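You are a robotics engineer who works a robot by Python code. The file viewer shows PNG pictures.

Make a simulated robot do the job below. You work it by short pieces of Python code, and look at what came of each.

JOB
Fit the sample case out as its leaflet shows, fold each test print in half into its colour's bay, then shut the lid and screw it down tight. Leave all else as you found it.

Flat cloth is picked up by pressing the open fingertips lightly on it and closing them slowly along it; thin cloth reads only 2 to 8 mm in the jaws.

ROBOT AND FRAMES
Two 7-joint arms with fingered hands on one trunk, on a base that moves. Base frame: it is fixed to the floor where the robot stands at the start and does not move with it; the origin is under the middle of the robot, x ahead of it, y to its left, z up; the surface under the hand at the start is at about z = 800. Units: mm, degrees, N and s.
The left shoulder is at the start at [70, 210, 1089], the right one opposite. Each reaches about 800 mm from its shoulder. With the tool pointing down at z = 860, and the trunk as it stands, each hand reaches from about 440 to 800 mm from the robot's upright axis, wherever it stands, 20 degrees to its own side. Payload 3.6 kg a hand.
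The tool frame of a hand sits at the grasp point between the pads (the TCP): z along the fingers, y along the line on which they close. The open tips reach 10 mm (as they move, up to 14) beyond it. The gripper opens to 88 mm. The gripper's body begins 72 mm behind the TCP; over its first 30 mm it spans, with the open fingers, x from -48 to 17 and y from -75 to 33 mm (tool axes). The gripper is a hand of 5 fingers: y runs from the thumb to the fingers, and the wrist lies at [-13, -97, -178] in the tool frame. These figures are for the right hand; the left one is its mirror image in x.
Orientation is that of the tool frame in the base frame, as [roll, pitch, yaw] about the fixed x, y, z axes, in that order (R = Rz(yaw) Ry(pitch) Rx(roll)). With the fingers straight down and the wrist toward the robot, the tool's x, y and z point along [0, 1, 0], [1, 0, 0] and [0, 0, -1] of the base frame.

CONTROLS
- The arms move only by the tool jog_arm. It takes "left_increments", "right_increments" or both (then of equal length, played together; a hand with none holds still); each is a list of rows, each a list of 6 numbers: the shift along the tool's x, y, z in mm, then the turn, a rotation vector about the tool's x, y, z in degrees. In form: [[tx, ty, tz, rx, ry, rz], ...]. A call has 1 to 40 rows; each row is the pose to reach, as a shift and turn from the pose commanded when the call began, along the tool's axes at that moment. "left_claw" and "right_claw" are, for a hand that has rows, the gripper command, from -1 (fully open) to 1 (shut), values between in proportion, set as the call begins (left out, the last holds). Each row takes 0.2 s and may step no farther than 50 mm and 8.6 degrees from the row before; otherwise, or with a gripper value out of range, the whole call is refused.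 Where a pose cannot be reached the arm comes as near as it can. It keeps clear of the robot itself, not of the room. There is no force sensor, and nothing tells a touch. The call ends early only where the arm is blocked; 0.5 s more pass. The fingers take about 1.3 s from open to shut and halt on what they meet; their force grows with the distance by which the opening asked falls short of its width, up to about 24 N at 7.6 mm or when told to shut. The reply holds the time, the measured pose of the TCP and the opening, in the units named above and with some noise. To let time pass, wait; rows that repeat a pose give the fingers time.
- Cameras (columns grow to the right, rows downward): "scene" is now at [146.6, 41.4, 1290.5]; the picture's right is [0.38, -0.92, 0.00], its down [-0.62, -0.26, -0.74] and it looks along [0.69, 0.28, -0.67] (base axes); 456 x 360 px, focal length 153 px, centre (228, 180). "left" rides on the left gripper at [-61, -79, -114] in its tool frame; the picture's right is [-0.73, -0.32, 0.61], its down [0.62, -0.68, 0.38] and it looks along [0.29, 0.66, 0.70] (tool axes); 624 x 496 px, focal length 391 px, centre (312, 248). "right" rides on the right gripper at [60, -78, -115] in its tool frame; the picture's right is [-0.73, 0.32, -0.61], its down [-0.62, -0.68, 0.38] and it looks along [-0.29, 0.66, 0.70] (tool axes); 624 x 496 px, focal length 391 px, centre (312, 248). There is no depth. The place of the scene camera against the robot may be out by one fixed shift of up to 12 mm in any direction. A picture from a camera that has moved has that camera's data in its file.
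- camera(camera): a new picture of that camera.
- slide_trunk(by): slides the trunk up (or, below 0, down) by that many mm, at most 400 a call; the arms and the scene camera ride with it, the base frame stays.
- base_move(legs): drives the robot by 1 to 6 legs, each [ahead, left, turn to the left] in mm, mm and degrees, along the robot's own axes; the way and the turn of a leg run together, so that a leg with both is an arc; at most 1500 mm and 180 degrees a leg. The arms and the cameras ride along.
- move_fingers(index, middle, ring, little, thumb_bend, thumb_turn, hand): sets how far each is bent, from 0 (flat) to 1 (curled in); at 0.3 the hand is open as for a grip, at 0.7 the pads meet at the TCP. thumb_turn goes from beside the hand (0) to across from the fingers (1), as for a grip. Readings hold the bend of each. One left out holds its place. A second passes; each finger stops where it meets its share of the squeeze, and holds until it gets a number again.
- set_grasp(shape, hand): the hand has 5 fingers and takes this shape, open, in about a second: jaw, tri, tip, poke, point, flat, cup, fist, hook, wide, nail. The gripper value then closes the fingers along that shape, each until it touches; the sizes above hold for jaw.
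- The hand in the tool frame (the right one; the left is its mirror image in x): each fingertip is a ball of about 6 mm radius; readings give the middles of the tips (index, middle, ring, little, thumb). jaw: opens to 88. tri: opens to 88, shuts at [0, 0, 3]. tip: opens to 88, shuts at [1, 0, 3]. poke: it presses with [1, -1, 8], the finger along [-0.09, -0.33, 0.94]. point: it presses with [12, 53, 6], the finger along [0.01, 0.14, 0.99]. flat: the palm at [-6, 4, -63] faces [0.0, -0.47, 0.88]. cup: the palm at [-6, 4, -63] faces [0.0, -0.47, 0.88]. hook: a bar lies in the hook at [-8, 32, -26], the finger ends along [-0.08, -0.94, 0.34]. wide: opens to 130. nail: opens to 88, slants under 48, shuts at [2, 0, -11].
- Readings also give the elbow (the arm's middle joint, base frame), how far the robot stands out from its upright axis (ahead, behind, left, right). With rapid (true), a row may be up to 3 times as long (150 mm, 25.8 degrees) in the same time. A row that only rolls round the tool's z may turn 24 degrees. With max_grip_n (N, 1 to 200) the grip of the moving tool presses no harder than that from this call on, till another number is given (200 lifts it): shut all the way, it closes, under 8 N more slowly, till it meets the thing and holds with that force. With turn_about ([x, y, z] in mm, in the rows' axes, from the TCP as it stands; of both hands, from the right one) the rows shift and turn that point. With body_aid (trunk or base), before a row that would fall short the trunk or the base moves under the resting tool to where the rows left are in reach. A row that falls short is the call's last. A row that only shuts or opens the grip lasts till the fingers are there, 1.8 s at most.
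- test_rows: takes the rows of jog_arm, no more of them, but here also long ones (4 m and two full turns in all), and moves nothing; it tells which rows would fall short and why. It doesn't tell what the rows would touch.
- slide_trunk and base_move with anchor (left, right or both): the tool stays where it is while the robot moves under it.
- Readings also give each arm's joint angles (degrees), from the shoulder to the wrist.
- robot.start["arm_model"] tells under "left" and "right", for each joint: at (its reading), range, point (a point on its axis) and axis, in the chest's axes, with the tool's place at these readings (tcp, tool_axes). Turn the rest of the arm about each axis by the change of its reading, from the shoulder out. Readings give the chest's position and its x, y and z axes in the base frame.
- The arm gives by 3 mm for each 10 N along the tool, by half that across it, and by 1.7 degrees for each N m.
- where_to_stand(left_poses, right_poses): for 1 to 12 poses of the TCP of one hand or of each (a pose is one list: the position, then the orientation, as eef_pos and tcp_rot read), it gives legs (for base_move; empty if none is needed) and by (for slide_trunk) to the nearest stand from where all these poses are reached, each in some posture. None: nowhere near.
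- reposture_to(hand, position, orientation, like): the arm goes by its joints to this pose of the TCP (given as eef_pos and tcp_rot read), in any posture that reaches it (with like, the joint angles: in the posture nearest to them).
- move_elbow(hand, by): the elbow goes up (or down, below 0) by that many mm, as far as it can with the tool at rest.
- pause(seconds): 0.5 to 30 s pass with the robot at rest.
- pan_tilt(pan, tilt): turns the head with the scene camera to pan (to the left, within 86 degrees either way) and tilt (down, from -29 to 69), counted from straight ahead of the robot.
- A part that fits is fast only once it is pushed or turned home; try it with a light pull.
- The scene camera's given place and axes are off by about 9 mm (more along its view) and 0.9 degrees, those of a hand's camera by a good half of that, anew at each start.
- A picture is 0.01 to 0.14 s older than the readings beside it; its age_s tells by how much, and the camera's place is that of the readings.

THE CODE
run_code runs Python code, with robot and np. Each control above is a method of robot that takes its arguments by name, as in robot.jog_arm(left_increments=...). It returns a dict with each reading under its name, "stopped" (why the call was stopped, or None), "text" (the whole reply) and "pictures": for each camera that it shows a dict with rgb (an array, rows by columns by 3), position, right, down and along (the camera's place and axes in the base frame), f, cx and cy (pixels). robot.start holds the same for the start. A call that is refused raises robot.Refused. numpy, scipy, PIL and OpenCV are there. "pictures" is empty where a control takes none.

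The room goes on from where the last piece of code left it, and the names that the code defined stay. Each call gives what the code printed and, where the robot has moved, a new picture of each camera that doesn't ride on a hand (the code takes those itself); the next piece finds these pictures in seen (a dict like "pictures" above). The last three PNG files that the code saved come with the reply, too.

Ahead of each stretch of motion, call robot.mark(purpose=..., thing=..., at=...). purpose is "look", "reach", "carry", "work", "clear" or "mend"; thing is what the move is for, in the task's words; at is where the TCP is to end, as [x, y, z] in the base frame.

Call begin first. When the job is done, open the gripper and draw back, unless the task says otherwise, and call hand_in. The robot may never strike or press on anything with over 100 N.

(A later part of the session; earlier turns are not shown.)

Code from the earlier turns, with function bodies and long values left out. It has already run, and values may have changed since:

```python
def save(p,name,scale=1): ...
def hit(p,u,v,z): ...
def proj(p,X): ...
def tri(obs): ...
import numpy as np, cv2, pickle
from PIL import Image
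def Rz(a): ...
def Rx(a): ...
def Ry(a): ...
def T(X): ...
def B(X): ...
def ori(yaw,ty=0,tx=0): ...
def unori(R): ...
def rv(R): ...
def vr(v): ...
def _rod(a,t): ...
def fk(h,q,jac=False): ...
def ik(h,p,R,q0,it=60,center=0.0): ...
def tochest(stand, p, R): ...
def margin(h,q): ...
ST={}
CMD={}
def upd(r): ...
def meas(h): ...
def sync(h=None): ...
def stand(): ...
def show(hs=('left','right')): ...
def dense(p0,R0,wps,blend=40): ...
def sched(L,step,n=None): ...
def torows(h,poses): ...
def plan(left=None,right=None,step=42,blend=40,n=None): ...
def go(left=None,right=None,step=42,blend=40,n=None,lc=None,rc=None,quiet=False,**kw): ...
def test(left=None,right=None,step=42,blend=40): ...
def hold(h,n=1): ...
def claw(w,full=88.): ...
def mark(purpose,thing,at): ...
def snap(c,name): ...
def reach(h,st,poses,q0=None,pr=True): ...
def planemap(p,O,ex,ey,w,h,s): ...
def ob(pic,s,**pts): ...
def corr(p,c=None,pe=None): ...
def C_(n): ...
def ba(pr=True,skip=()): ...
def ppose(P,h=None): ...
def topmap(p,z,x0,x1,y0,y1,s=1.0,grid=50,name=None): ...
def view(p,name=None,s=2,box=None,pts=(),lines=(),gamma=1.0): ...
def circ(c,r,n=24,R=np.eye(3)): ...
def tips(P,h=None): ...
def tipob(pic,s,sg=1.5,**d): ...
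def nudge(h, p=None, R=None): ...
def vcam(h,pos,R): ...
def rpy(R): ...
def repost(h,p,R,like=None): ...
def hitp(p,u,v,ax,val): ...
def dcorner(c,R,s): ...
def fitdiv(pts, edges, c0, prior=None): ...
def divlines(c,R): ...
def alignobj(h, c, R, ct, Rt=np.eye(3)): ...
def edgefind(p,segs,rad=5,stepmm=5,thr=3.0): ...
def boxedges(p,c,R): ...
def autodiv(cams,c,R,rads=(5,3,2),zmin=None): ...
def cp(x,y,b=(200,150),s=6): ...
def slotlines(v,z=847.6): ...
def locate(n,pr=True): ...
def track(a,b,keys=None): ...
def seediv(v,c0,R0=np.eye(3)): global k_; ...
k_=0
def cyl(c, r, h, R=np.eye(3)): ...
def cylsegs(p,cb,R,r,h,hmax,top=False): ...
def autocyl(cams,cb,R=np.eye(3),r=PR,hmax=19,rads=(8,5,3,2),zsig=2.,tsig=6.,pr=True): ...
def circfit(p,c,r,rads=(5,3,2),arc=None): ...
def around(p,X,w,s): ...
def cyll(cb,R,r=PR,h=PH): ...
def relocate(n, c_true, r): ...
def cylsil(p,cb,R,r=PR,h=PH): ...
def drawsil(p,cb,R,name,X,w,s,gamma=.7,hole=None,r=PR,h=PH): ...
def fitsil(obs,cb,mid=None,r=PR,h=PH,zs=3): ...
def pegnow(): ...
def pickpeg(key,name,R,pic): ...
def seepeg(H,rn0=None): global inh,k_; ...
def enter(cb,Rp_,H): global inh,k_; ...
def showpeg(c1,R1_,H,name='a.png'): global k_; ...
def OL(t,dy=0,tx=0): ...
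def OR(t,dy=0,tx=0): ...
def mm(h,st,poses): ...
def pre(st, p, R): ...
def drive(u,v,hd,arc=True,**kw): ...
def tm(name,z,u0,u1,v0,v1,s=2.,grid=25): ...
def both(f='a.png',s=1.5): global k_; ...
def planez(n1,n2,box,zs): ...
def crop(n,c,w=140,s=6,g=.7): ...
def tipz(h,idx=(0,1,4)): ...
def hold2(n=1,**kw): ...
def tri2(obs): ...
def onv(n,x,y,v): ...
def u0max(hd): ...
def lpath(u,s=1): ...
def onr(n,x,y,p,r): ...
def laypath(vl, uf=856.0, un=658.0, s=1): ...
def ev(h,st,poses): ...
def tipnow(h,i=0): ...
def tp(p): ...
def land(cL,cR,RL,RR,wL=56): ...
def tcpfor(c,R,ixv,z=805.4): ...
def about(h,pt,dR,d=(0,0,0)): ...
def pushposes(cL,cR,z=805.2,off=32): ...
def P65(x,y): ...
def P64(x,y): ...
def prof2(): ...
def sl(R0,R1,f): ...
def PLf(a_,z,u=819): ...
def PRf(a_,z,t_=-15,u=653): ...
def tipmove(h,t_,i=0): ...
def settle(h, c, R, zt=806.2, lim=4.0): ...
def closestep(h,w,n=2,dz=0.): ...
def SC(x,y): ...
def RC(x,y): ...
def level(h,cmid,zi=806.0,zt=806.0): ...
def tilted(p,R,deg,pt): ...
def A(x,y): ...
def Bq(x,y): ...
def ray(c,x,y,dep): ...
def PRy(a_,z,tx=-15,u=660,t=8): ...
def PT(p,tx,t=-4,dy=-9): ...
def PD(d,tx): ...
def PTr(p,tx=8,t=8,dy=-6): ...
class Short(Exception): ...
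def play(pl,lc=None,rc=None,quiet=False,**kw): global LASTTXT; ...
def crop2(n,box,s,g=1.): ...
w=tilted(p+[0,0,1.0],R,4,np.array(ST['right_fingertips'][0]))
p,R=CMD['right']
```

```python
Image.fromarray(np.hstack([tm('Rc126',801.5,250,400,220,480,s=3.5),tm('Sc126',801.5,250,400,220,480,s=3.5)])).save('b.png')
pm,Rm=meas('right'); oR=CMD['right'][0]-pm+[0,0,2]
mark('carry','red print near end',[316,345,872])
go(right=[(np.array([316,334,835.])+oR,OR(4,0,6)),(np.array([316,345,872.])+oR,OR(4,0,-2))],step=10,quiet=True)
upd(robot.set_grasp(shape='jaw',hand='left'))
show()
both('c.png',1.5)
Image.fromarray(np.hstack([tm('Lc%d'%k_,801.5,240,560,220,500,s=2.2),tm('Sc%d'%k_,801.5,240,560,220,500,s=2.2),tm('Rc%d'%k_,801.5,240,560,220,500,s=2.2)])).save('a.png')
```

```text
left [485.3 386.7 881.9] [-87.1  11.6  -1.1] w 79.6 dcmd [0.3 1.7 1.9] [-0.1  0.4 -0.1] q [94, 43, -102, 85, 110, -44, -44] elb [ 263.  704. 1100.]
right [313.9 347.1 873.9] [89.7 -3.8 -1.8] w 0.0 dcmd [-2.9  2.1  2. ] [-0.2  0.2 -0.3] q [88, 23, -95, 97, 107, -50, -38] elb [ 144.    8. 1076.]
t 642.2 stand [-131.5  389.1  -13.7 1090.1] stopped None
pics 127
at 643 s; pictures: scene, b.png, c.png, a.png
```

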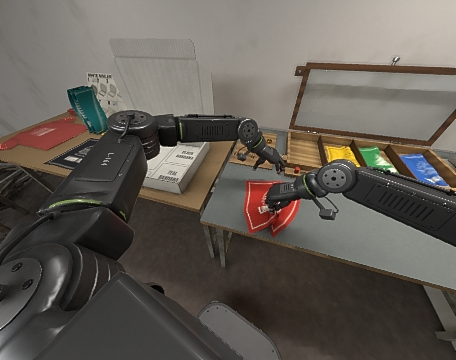

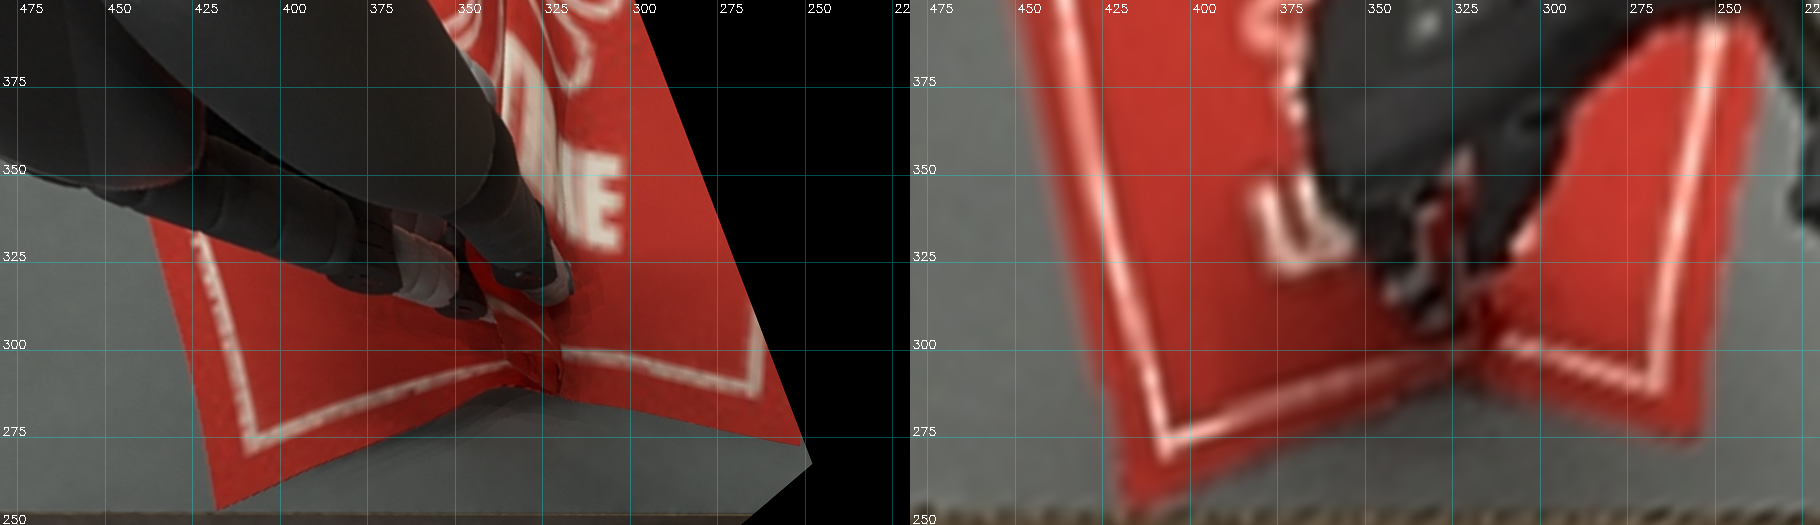

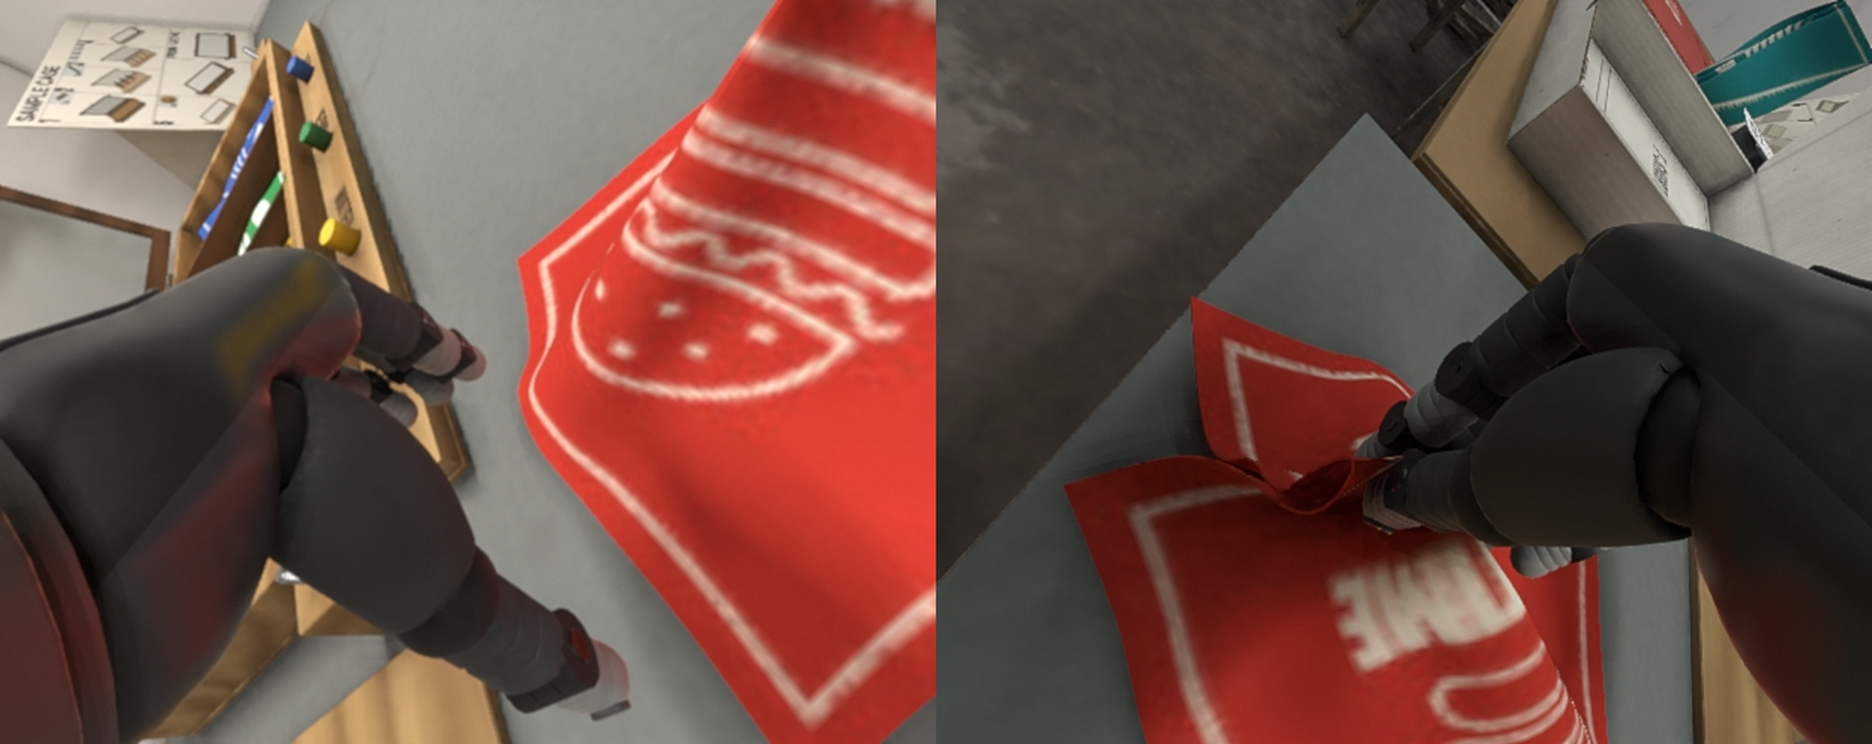

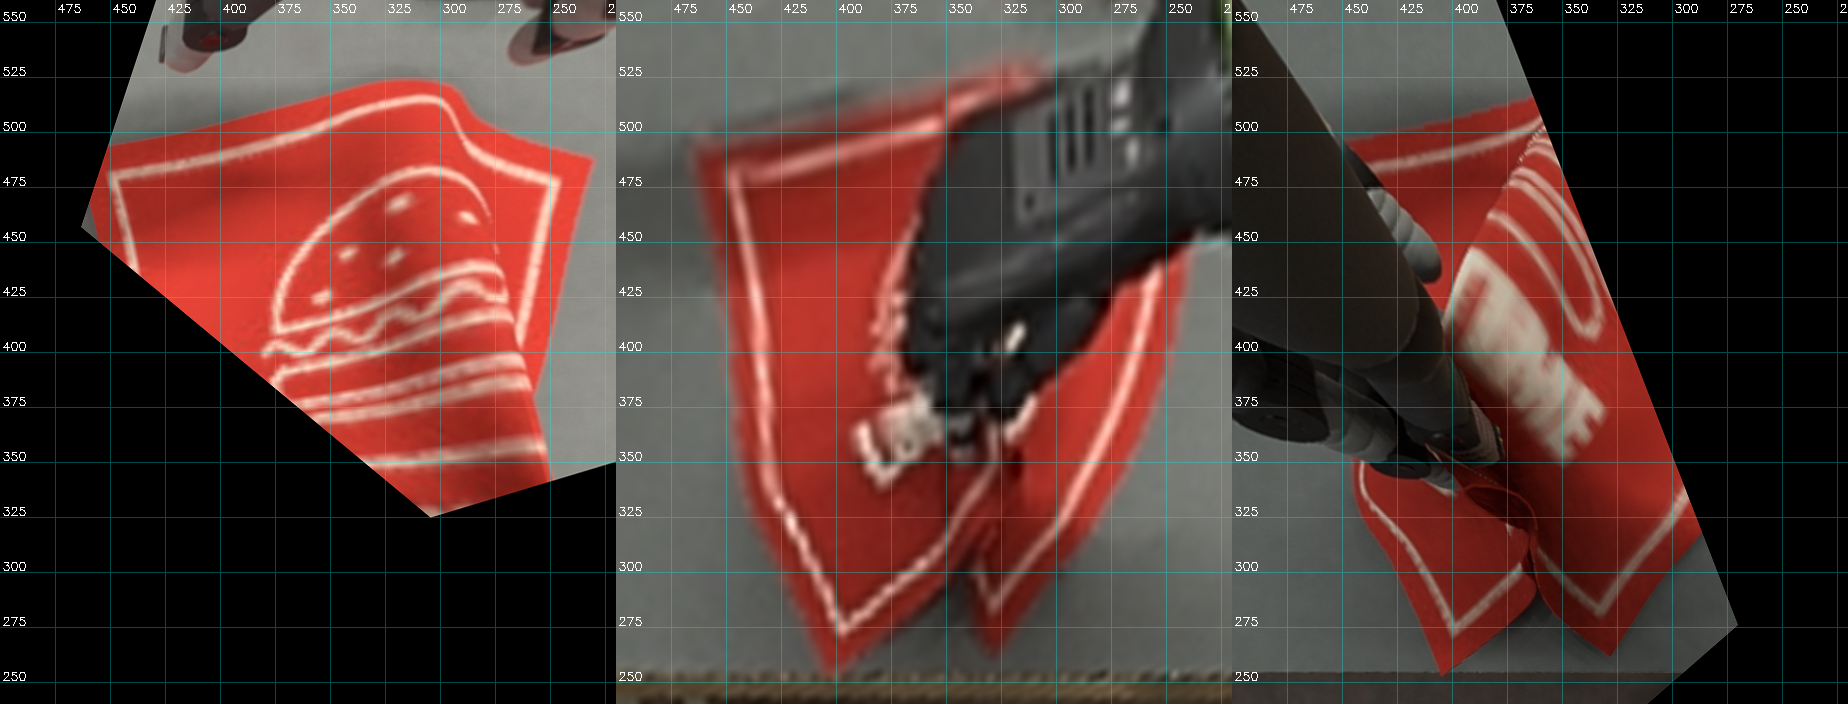

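```python
pm,Rm=meas('right'); oR=CMD['right'][0]-pm
mark('work','red print near end',[325,390,885])
go(right=[(np.array([320,370,878.])+oR,OR(4,0,-4)),(np.array([326,392,885.])+oR,OR(4,0,-6))],step=10,quiet=True)
both('c.png',1.5)
Image.fromarray(np.hstack([tm('Lc%d'%k_,801.5,240,560,220,500,s=2.6),tm('Sc%d'%k_,801.5,240,560,220,500,s=2.6)])).save('a.png'); print(C_('Lc%d'%k_)['position'])
```

```text
pics 128
[402.51 462.3  986.34]
at 645 s; pictures: scene, c.png, a.png
```

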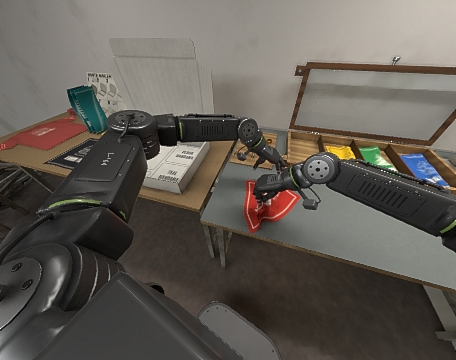

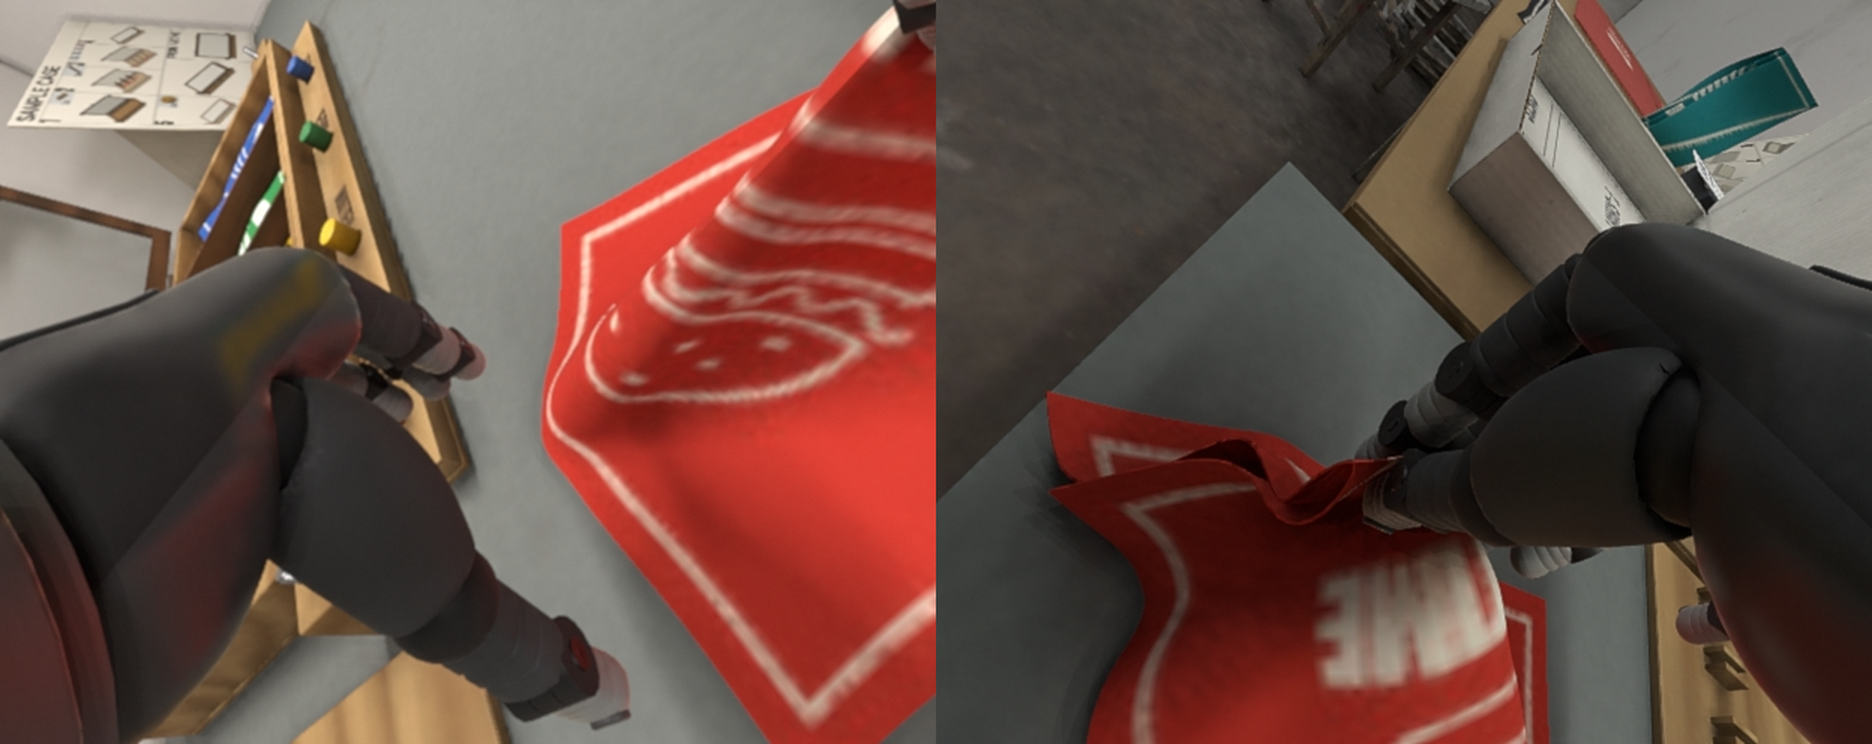

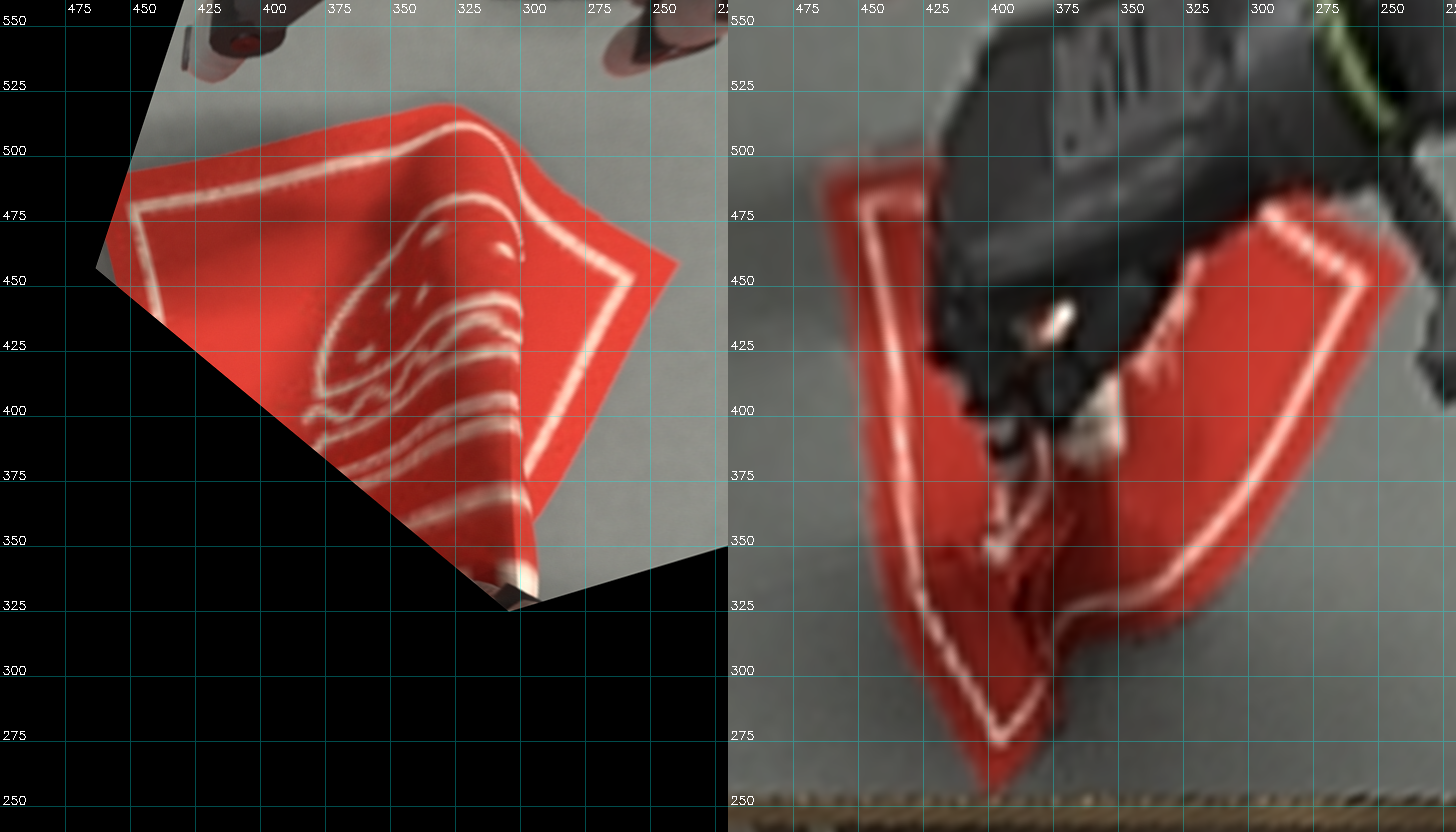

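```python
pm,Rm=meas('left'); oL=CMD['left'][0]-pm
mark('reach','red print far end',[478,342,816])
RLr=OL(12,-5,-9)
go(left=[(np.array([481,350,858.])+oL,OL(12,-2,-5)),(np.array([478,343,832.])+oL,RLr)],lc=claw(50),step=20,blend=10,quiet=True)
print(np.round(meas('left')[0],1),tipz('left',(0,1,4)),ST['left_width'])
both('c.png',1.5)
view(C_('Lc%d'%k_),'a.png',s=3,box=(260,120,624,496))
print(tri2([('Lc128',(635/1.5,378/1.5)),('Lc127',(622/1.5,348/1.5))]))
```

```text
[477.5 343.3 831.1] [[469.6, 313.5, 832.1], [483.1, 311.8, 835.4], [481.2, 373.8, 825.0]] 49.4
pics 129
[402.23 462.84 987.1 ]
at 646 s; pictures: scene, c.png, a.png
```

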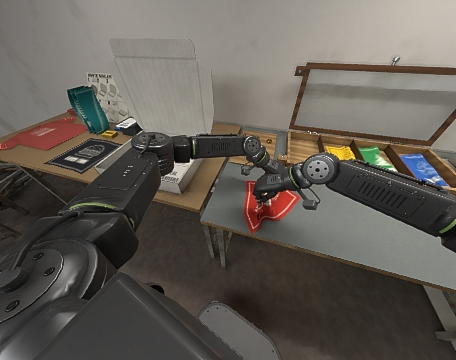

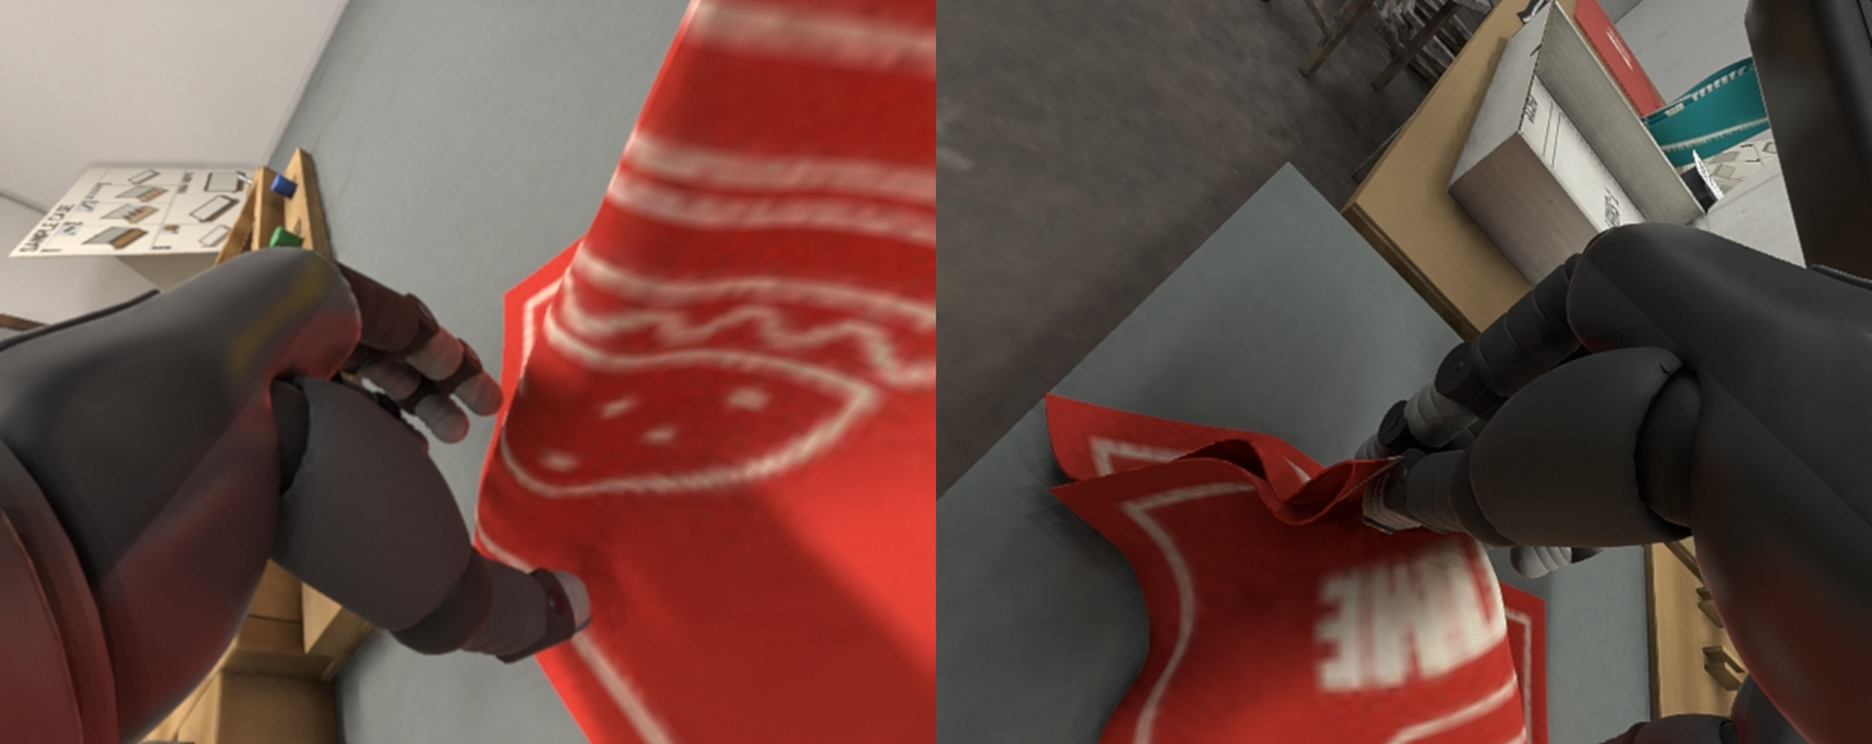

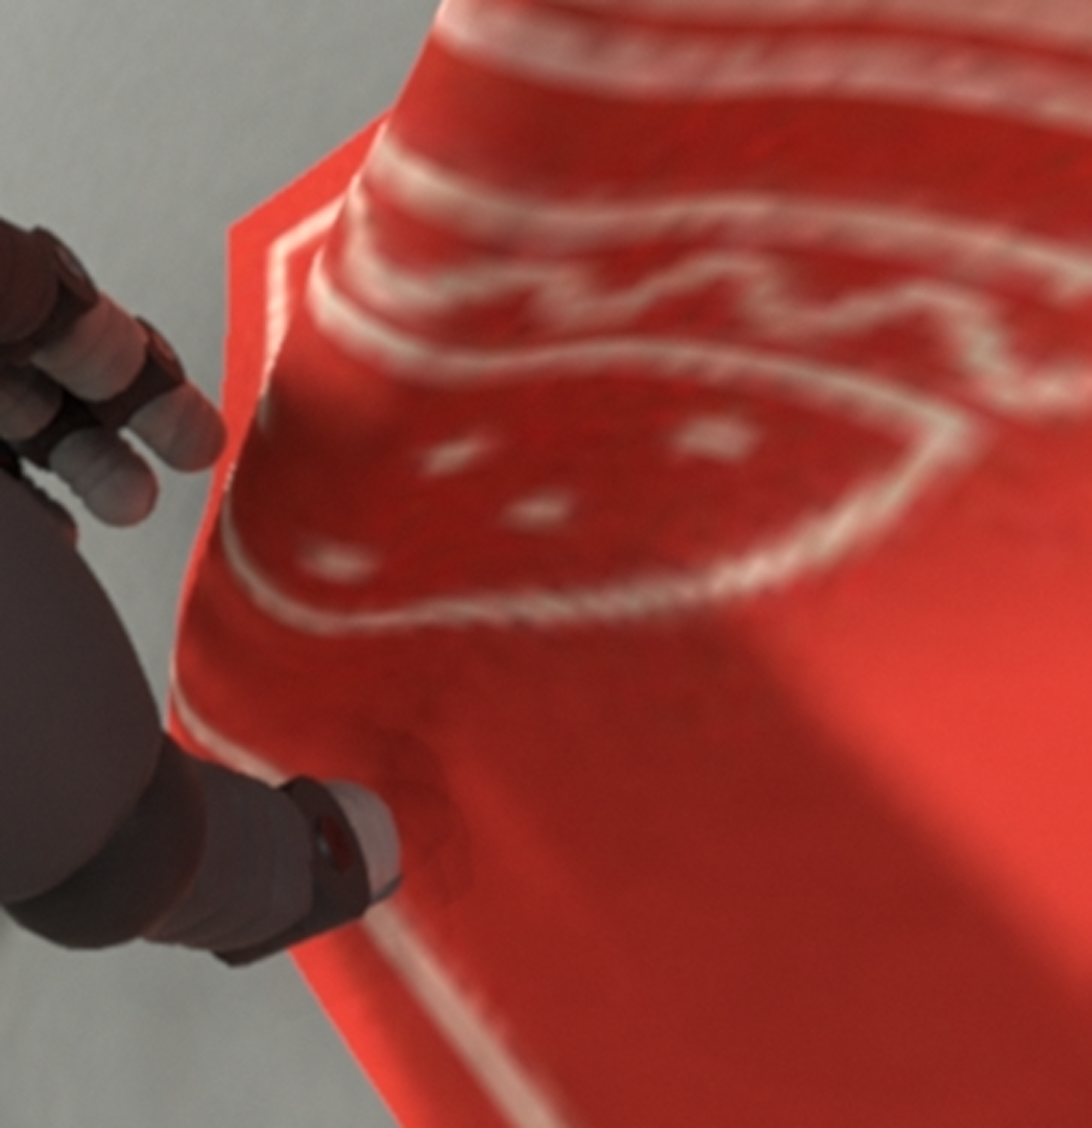

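```python
def c3(x,y): return (260+x/3,120+y/3)
for nm,a,b in [('topseed',(635,378),(338,562)),('seed2',(685,346),(452,457)),('seed3',(710,365),(540,511)),('seed4',(775,343),(715,438)),('seedR',(615,320),(262,412)),('bunL',(860,347),(965,425))]:
    print(nm,tri2([('Lc128',(a[0]/1.5,a[1]/1.5)),('Lc129',c3(*b))]))
Image.fromarray(np.hstack([tm('Lc128',801.5,400,560,270,440,s=4),tm('Lc129',801.5,400,560,270,440,s=4)])).save('a.png'); print(C_('Lc129')['position'])
```

```text
topseed [460.32 351.43 827.59]
seed2 [440.66 356.06 829.23]
seed3 [441.39 358.06 814.92]
seed4 [423.71 361.04 805.07]
seedR [451.1  339.15 840.99]
bunL [407.84 375.92 798.64]
[409.06 445.46 921.75]
at 646 s; pictures: a.png
```

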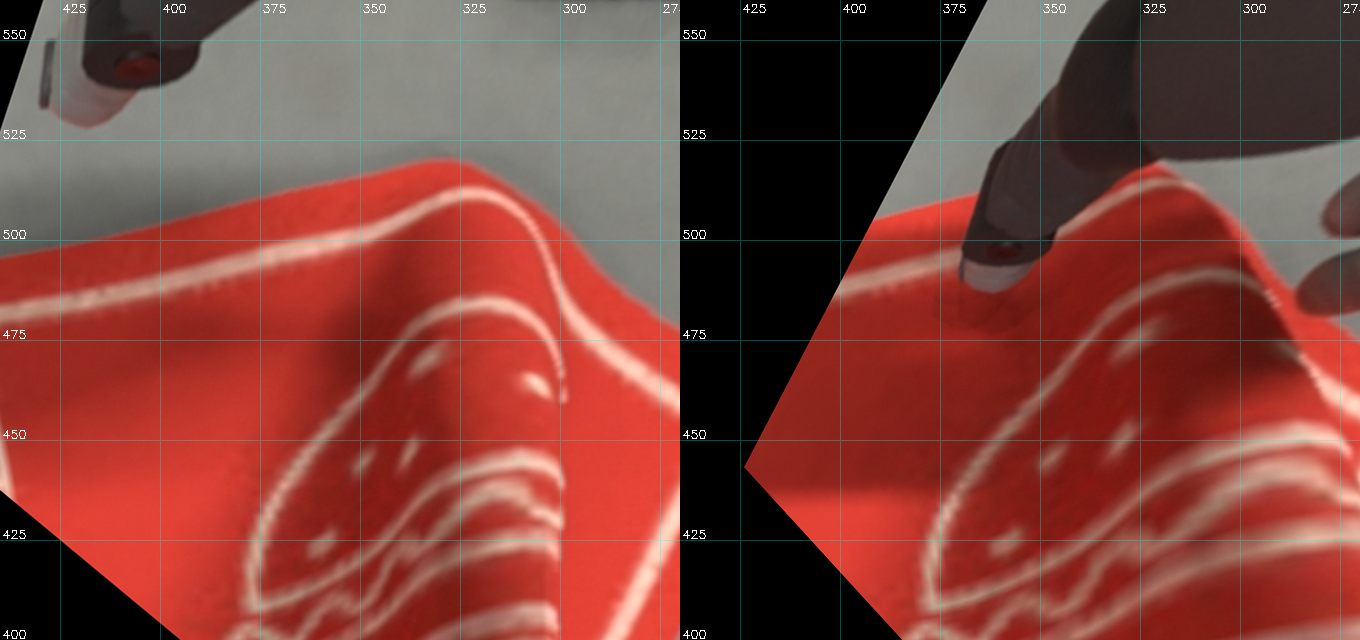

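```python
pm,Rm=meas('left'); ft=np.array(ST['left_fingertips'][4]); Rn=OL(12,-5,-16)@Rm.T@CMD['left'][1]
off=CMD['left'][0]-pm
def thumbto(p): return (np.array(p,float)-OL(12,-5,-16)@ft+off,Rn)
play({'left':[(thumbto([476,374,816])[0],sl(CMD['left'][1],Rn,.6)),thumbto([475,374,809]),thumbto([475,374,804.])]},quiet=True)
print(np.round(meas('left')[0],1),tipz('left',(0,1,4)),ST['left_width'])
p,R=CMD['left']
play({'left':[(p+[0,-1,-.7],R),(p+[0,-2,-1.4],R)]},lc=claw(32),quiet=True)
print(np.round(meas('left')[0],1),tipz('left',(0,1,4)),ST['left_width'])
both('c.png',1.5)
view(C_('Lc%d'%k_),'a.png',s=3,box=(260,120,624,496))
Image.fromarray(np.hstack([tm('Lc129',801.5,400,560,270,460,s=4),tm('Lc%d'%k_,801.5,400,560,270,460,s=4)])).save('b.png')
```

```text
[469.9 346.6 818.8] [[461.1, 317.4, 823.4], [474.6, 315.7, 826.8], [475.4, 374.9, 808.2]] 48.8
[471.  347.3 817.9] [[463.6, 328.9, 818.9], [477.3, 325.6, 822.7], [476.9, 373.9, 809.1]] 36.7
pics 130
at 648 s; pictures: scene, c.png, a.png, b.png
```

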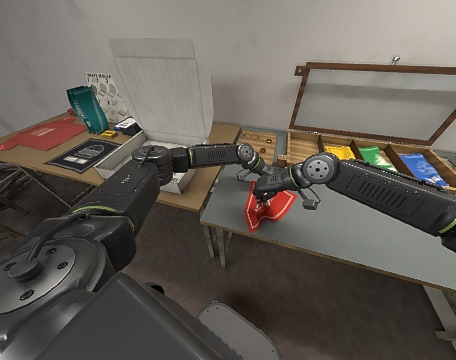

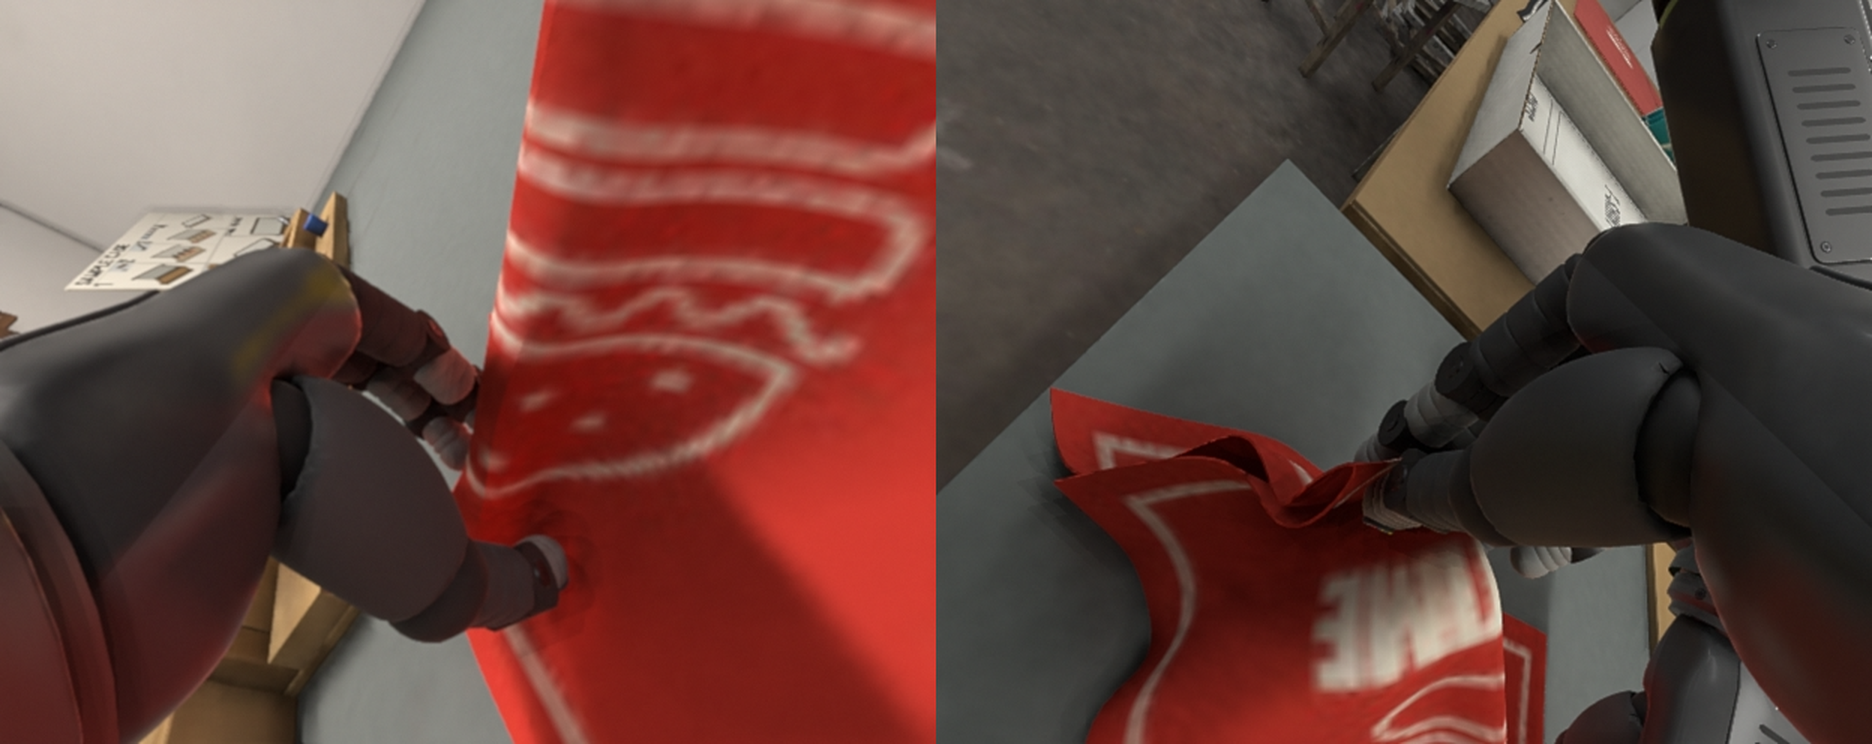

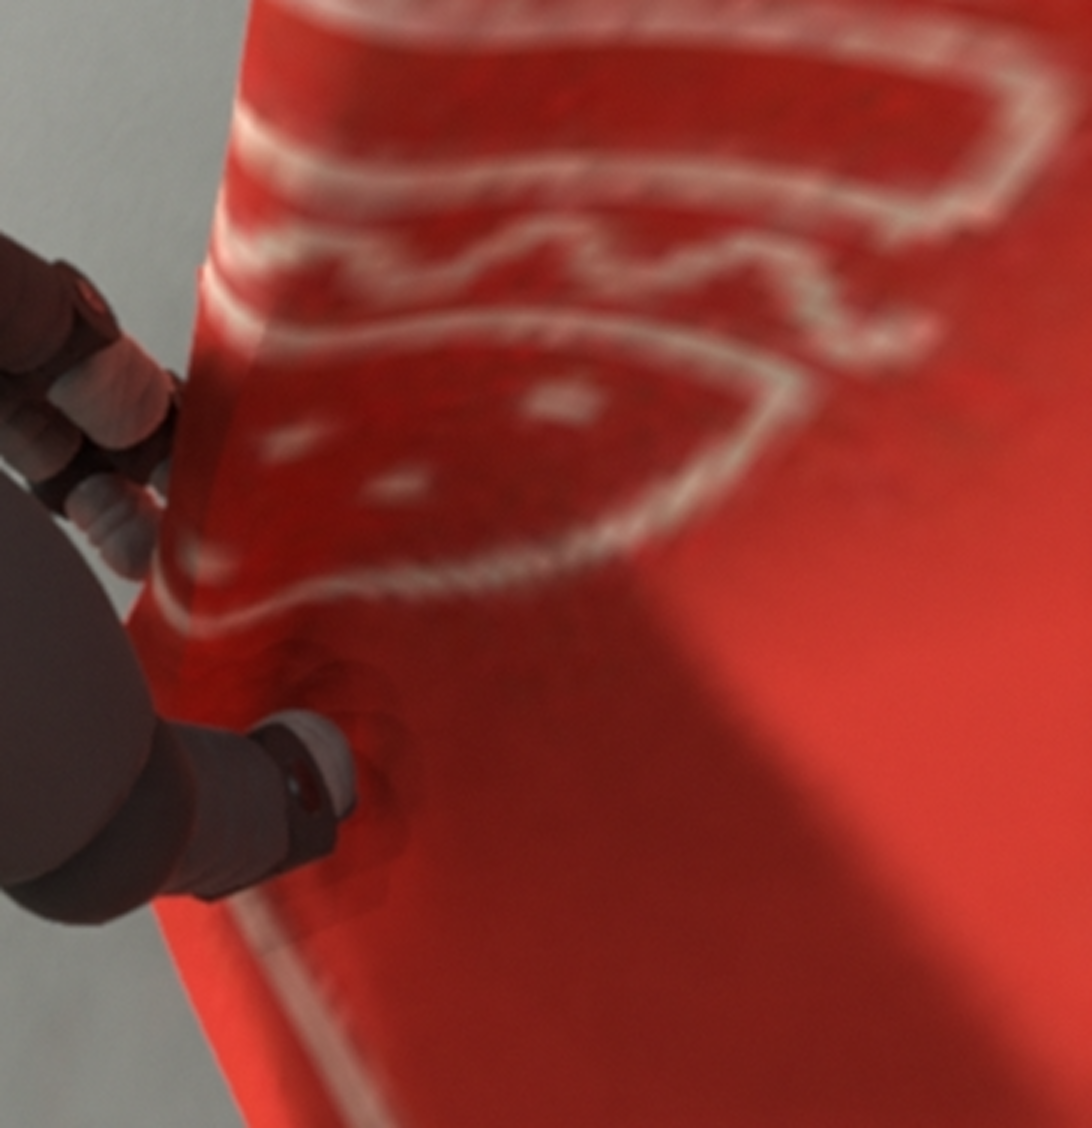

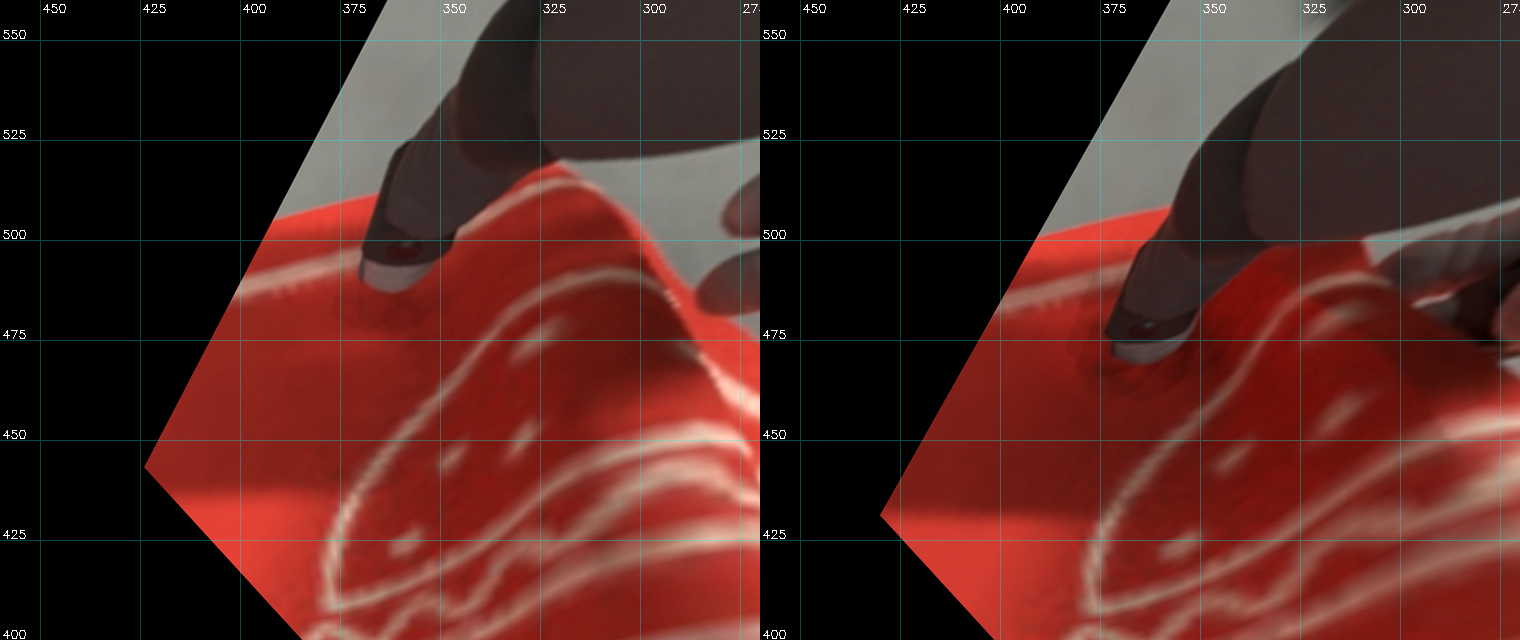

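```python
p,R=CMD['left']
play({'left':[(p+[0,4,0.5],R),(p+[0,8,.5],R),(p+[0,11,1],R),(p+[0,12,2],R)]},lc=1,quiet=True)
print(np.round(meas('left')[0],1),tipz('left',(0,1,4)),ST['left_width'])
both('c.png',1.2)
pm,Rm=meas('left'); oL=CMD['left'][0]-pm+[0,0,3]
pm,Rm=meas('right'); oR=CMD['right'][0]-pm
mark('carry','red print',[305,372,935])
go(left=[(np.array([472,362,850.])+oL,OL(13,-3,-9)),(np.array([478,368,925.])+oL,OL(18,0,-2))],right=[(np.array([320,384,895.])+oR,OR(5,-1,-5)),(np.array([305,372,935.])+oR,OR(7,-3,-4))],step=14,quiet=True)
show(); print(ST['left_fingertips'],ST['right_fingertips'])
both()
view(C_('Sc%d'%k_),'b.png',s=8,box=(220,140,320,250))
```

```text
[470.8 353.6 813.6] [[464.8, 347.4, 809.8], [479.2, 346.5, 812.5], [474.0, 359.9, 807.8]] 0.0
pics 131
left [475.3 368.8 927.9] [-89.8  17.9  -2.1] w 0.0 dcmd [-2.5  2.   0.3] [-0.1  0.1  0.2] q [99, 44, -102, 92, 106, -43, -41] elb [ 258.  708. 1127.]
right [305.2 373.5 934.1] [86.9 -6.7 -4. ] w 0.0 dcmd [-0.2  0.9  1.4] [ 0.   0.3 -0.1] q [95, 23, -93, 103, 105, -48, -27] elb [ 147.   11. 1114.]
t 653.4 stand [-130.7  389.6  -13.7 1091.6] stopped None
[[-6.3, 3.5, 4.3], [5.4, 4.4, 4.5], [22.5, -1.0, 0.5], [36.3, 0.8, -11.8], [0.2, -7.0, 3.9]] [[5.6, 4.2, 4.3], [-8.4, 3.0, 5.5], [-23.5, -1.2, -0.5], [-35.7, 0.5, -9.8], [-2.1, -3.3, 3.3]]
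pics 132
at 654 s; pictures: scene, c.png, a.png, b.png
```

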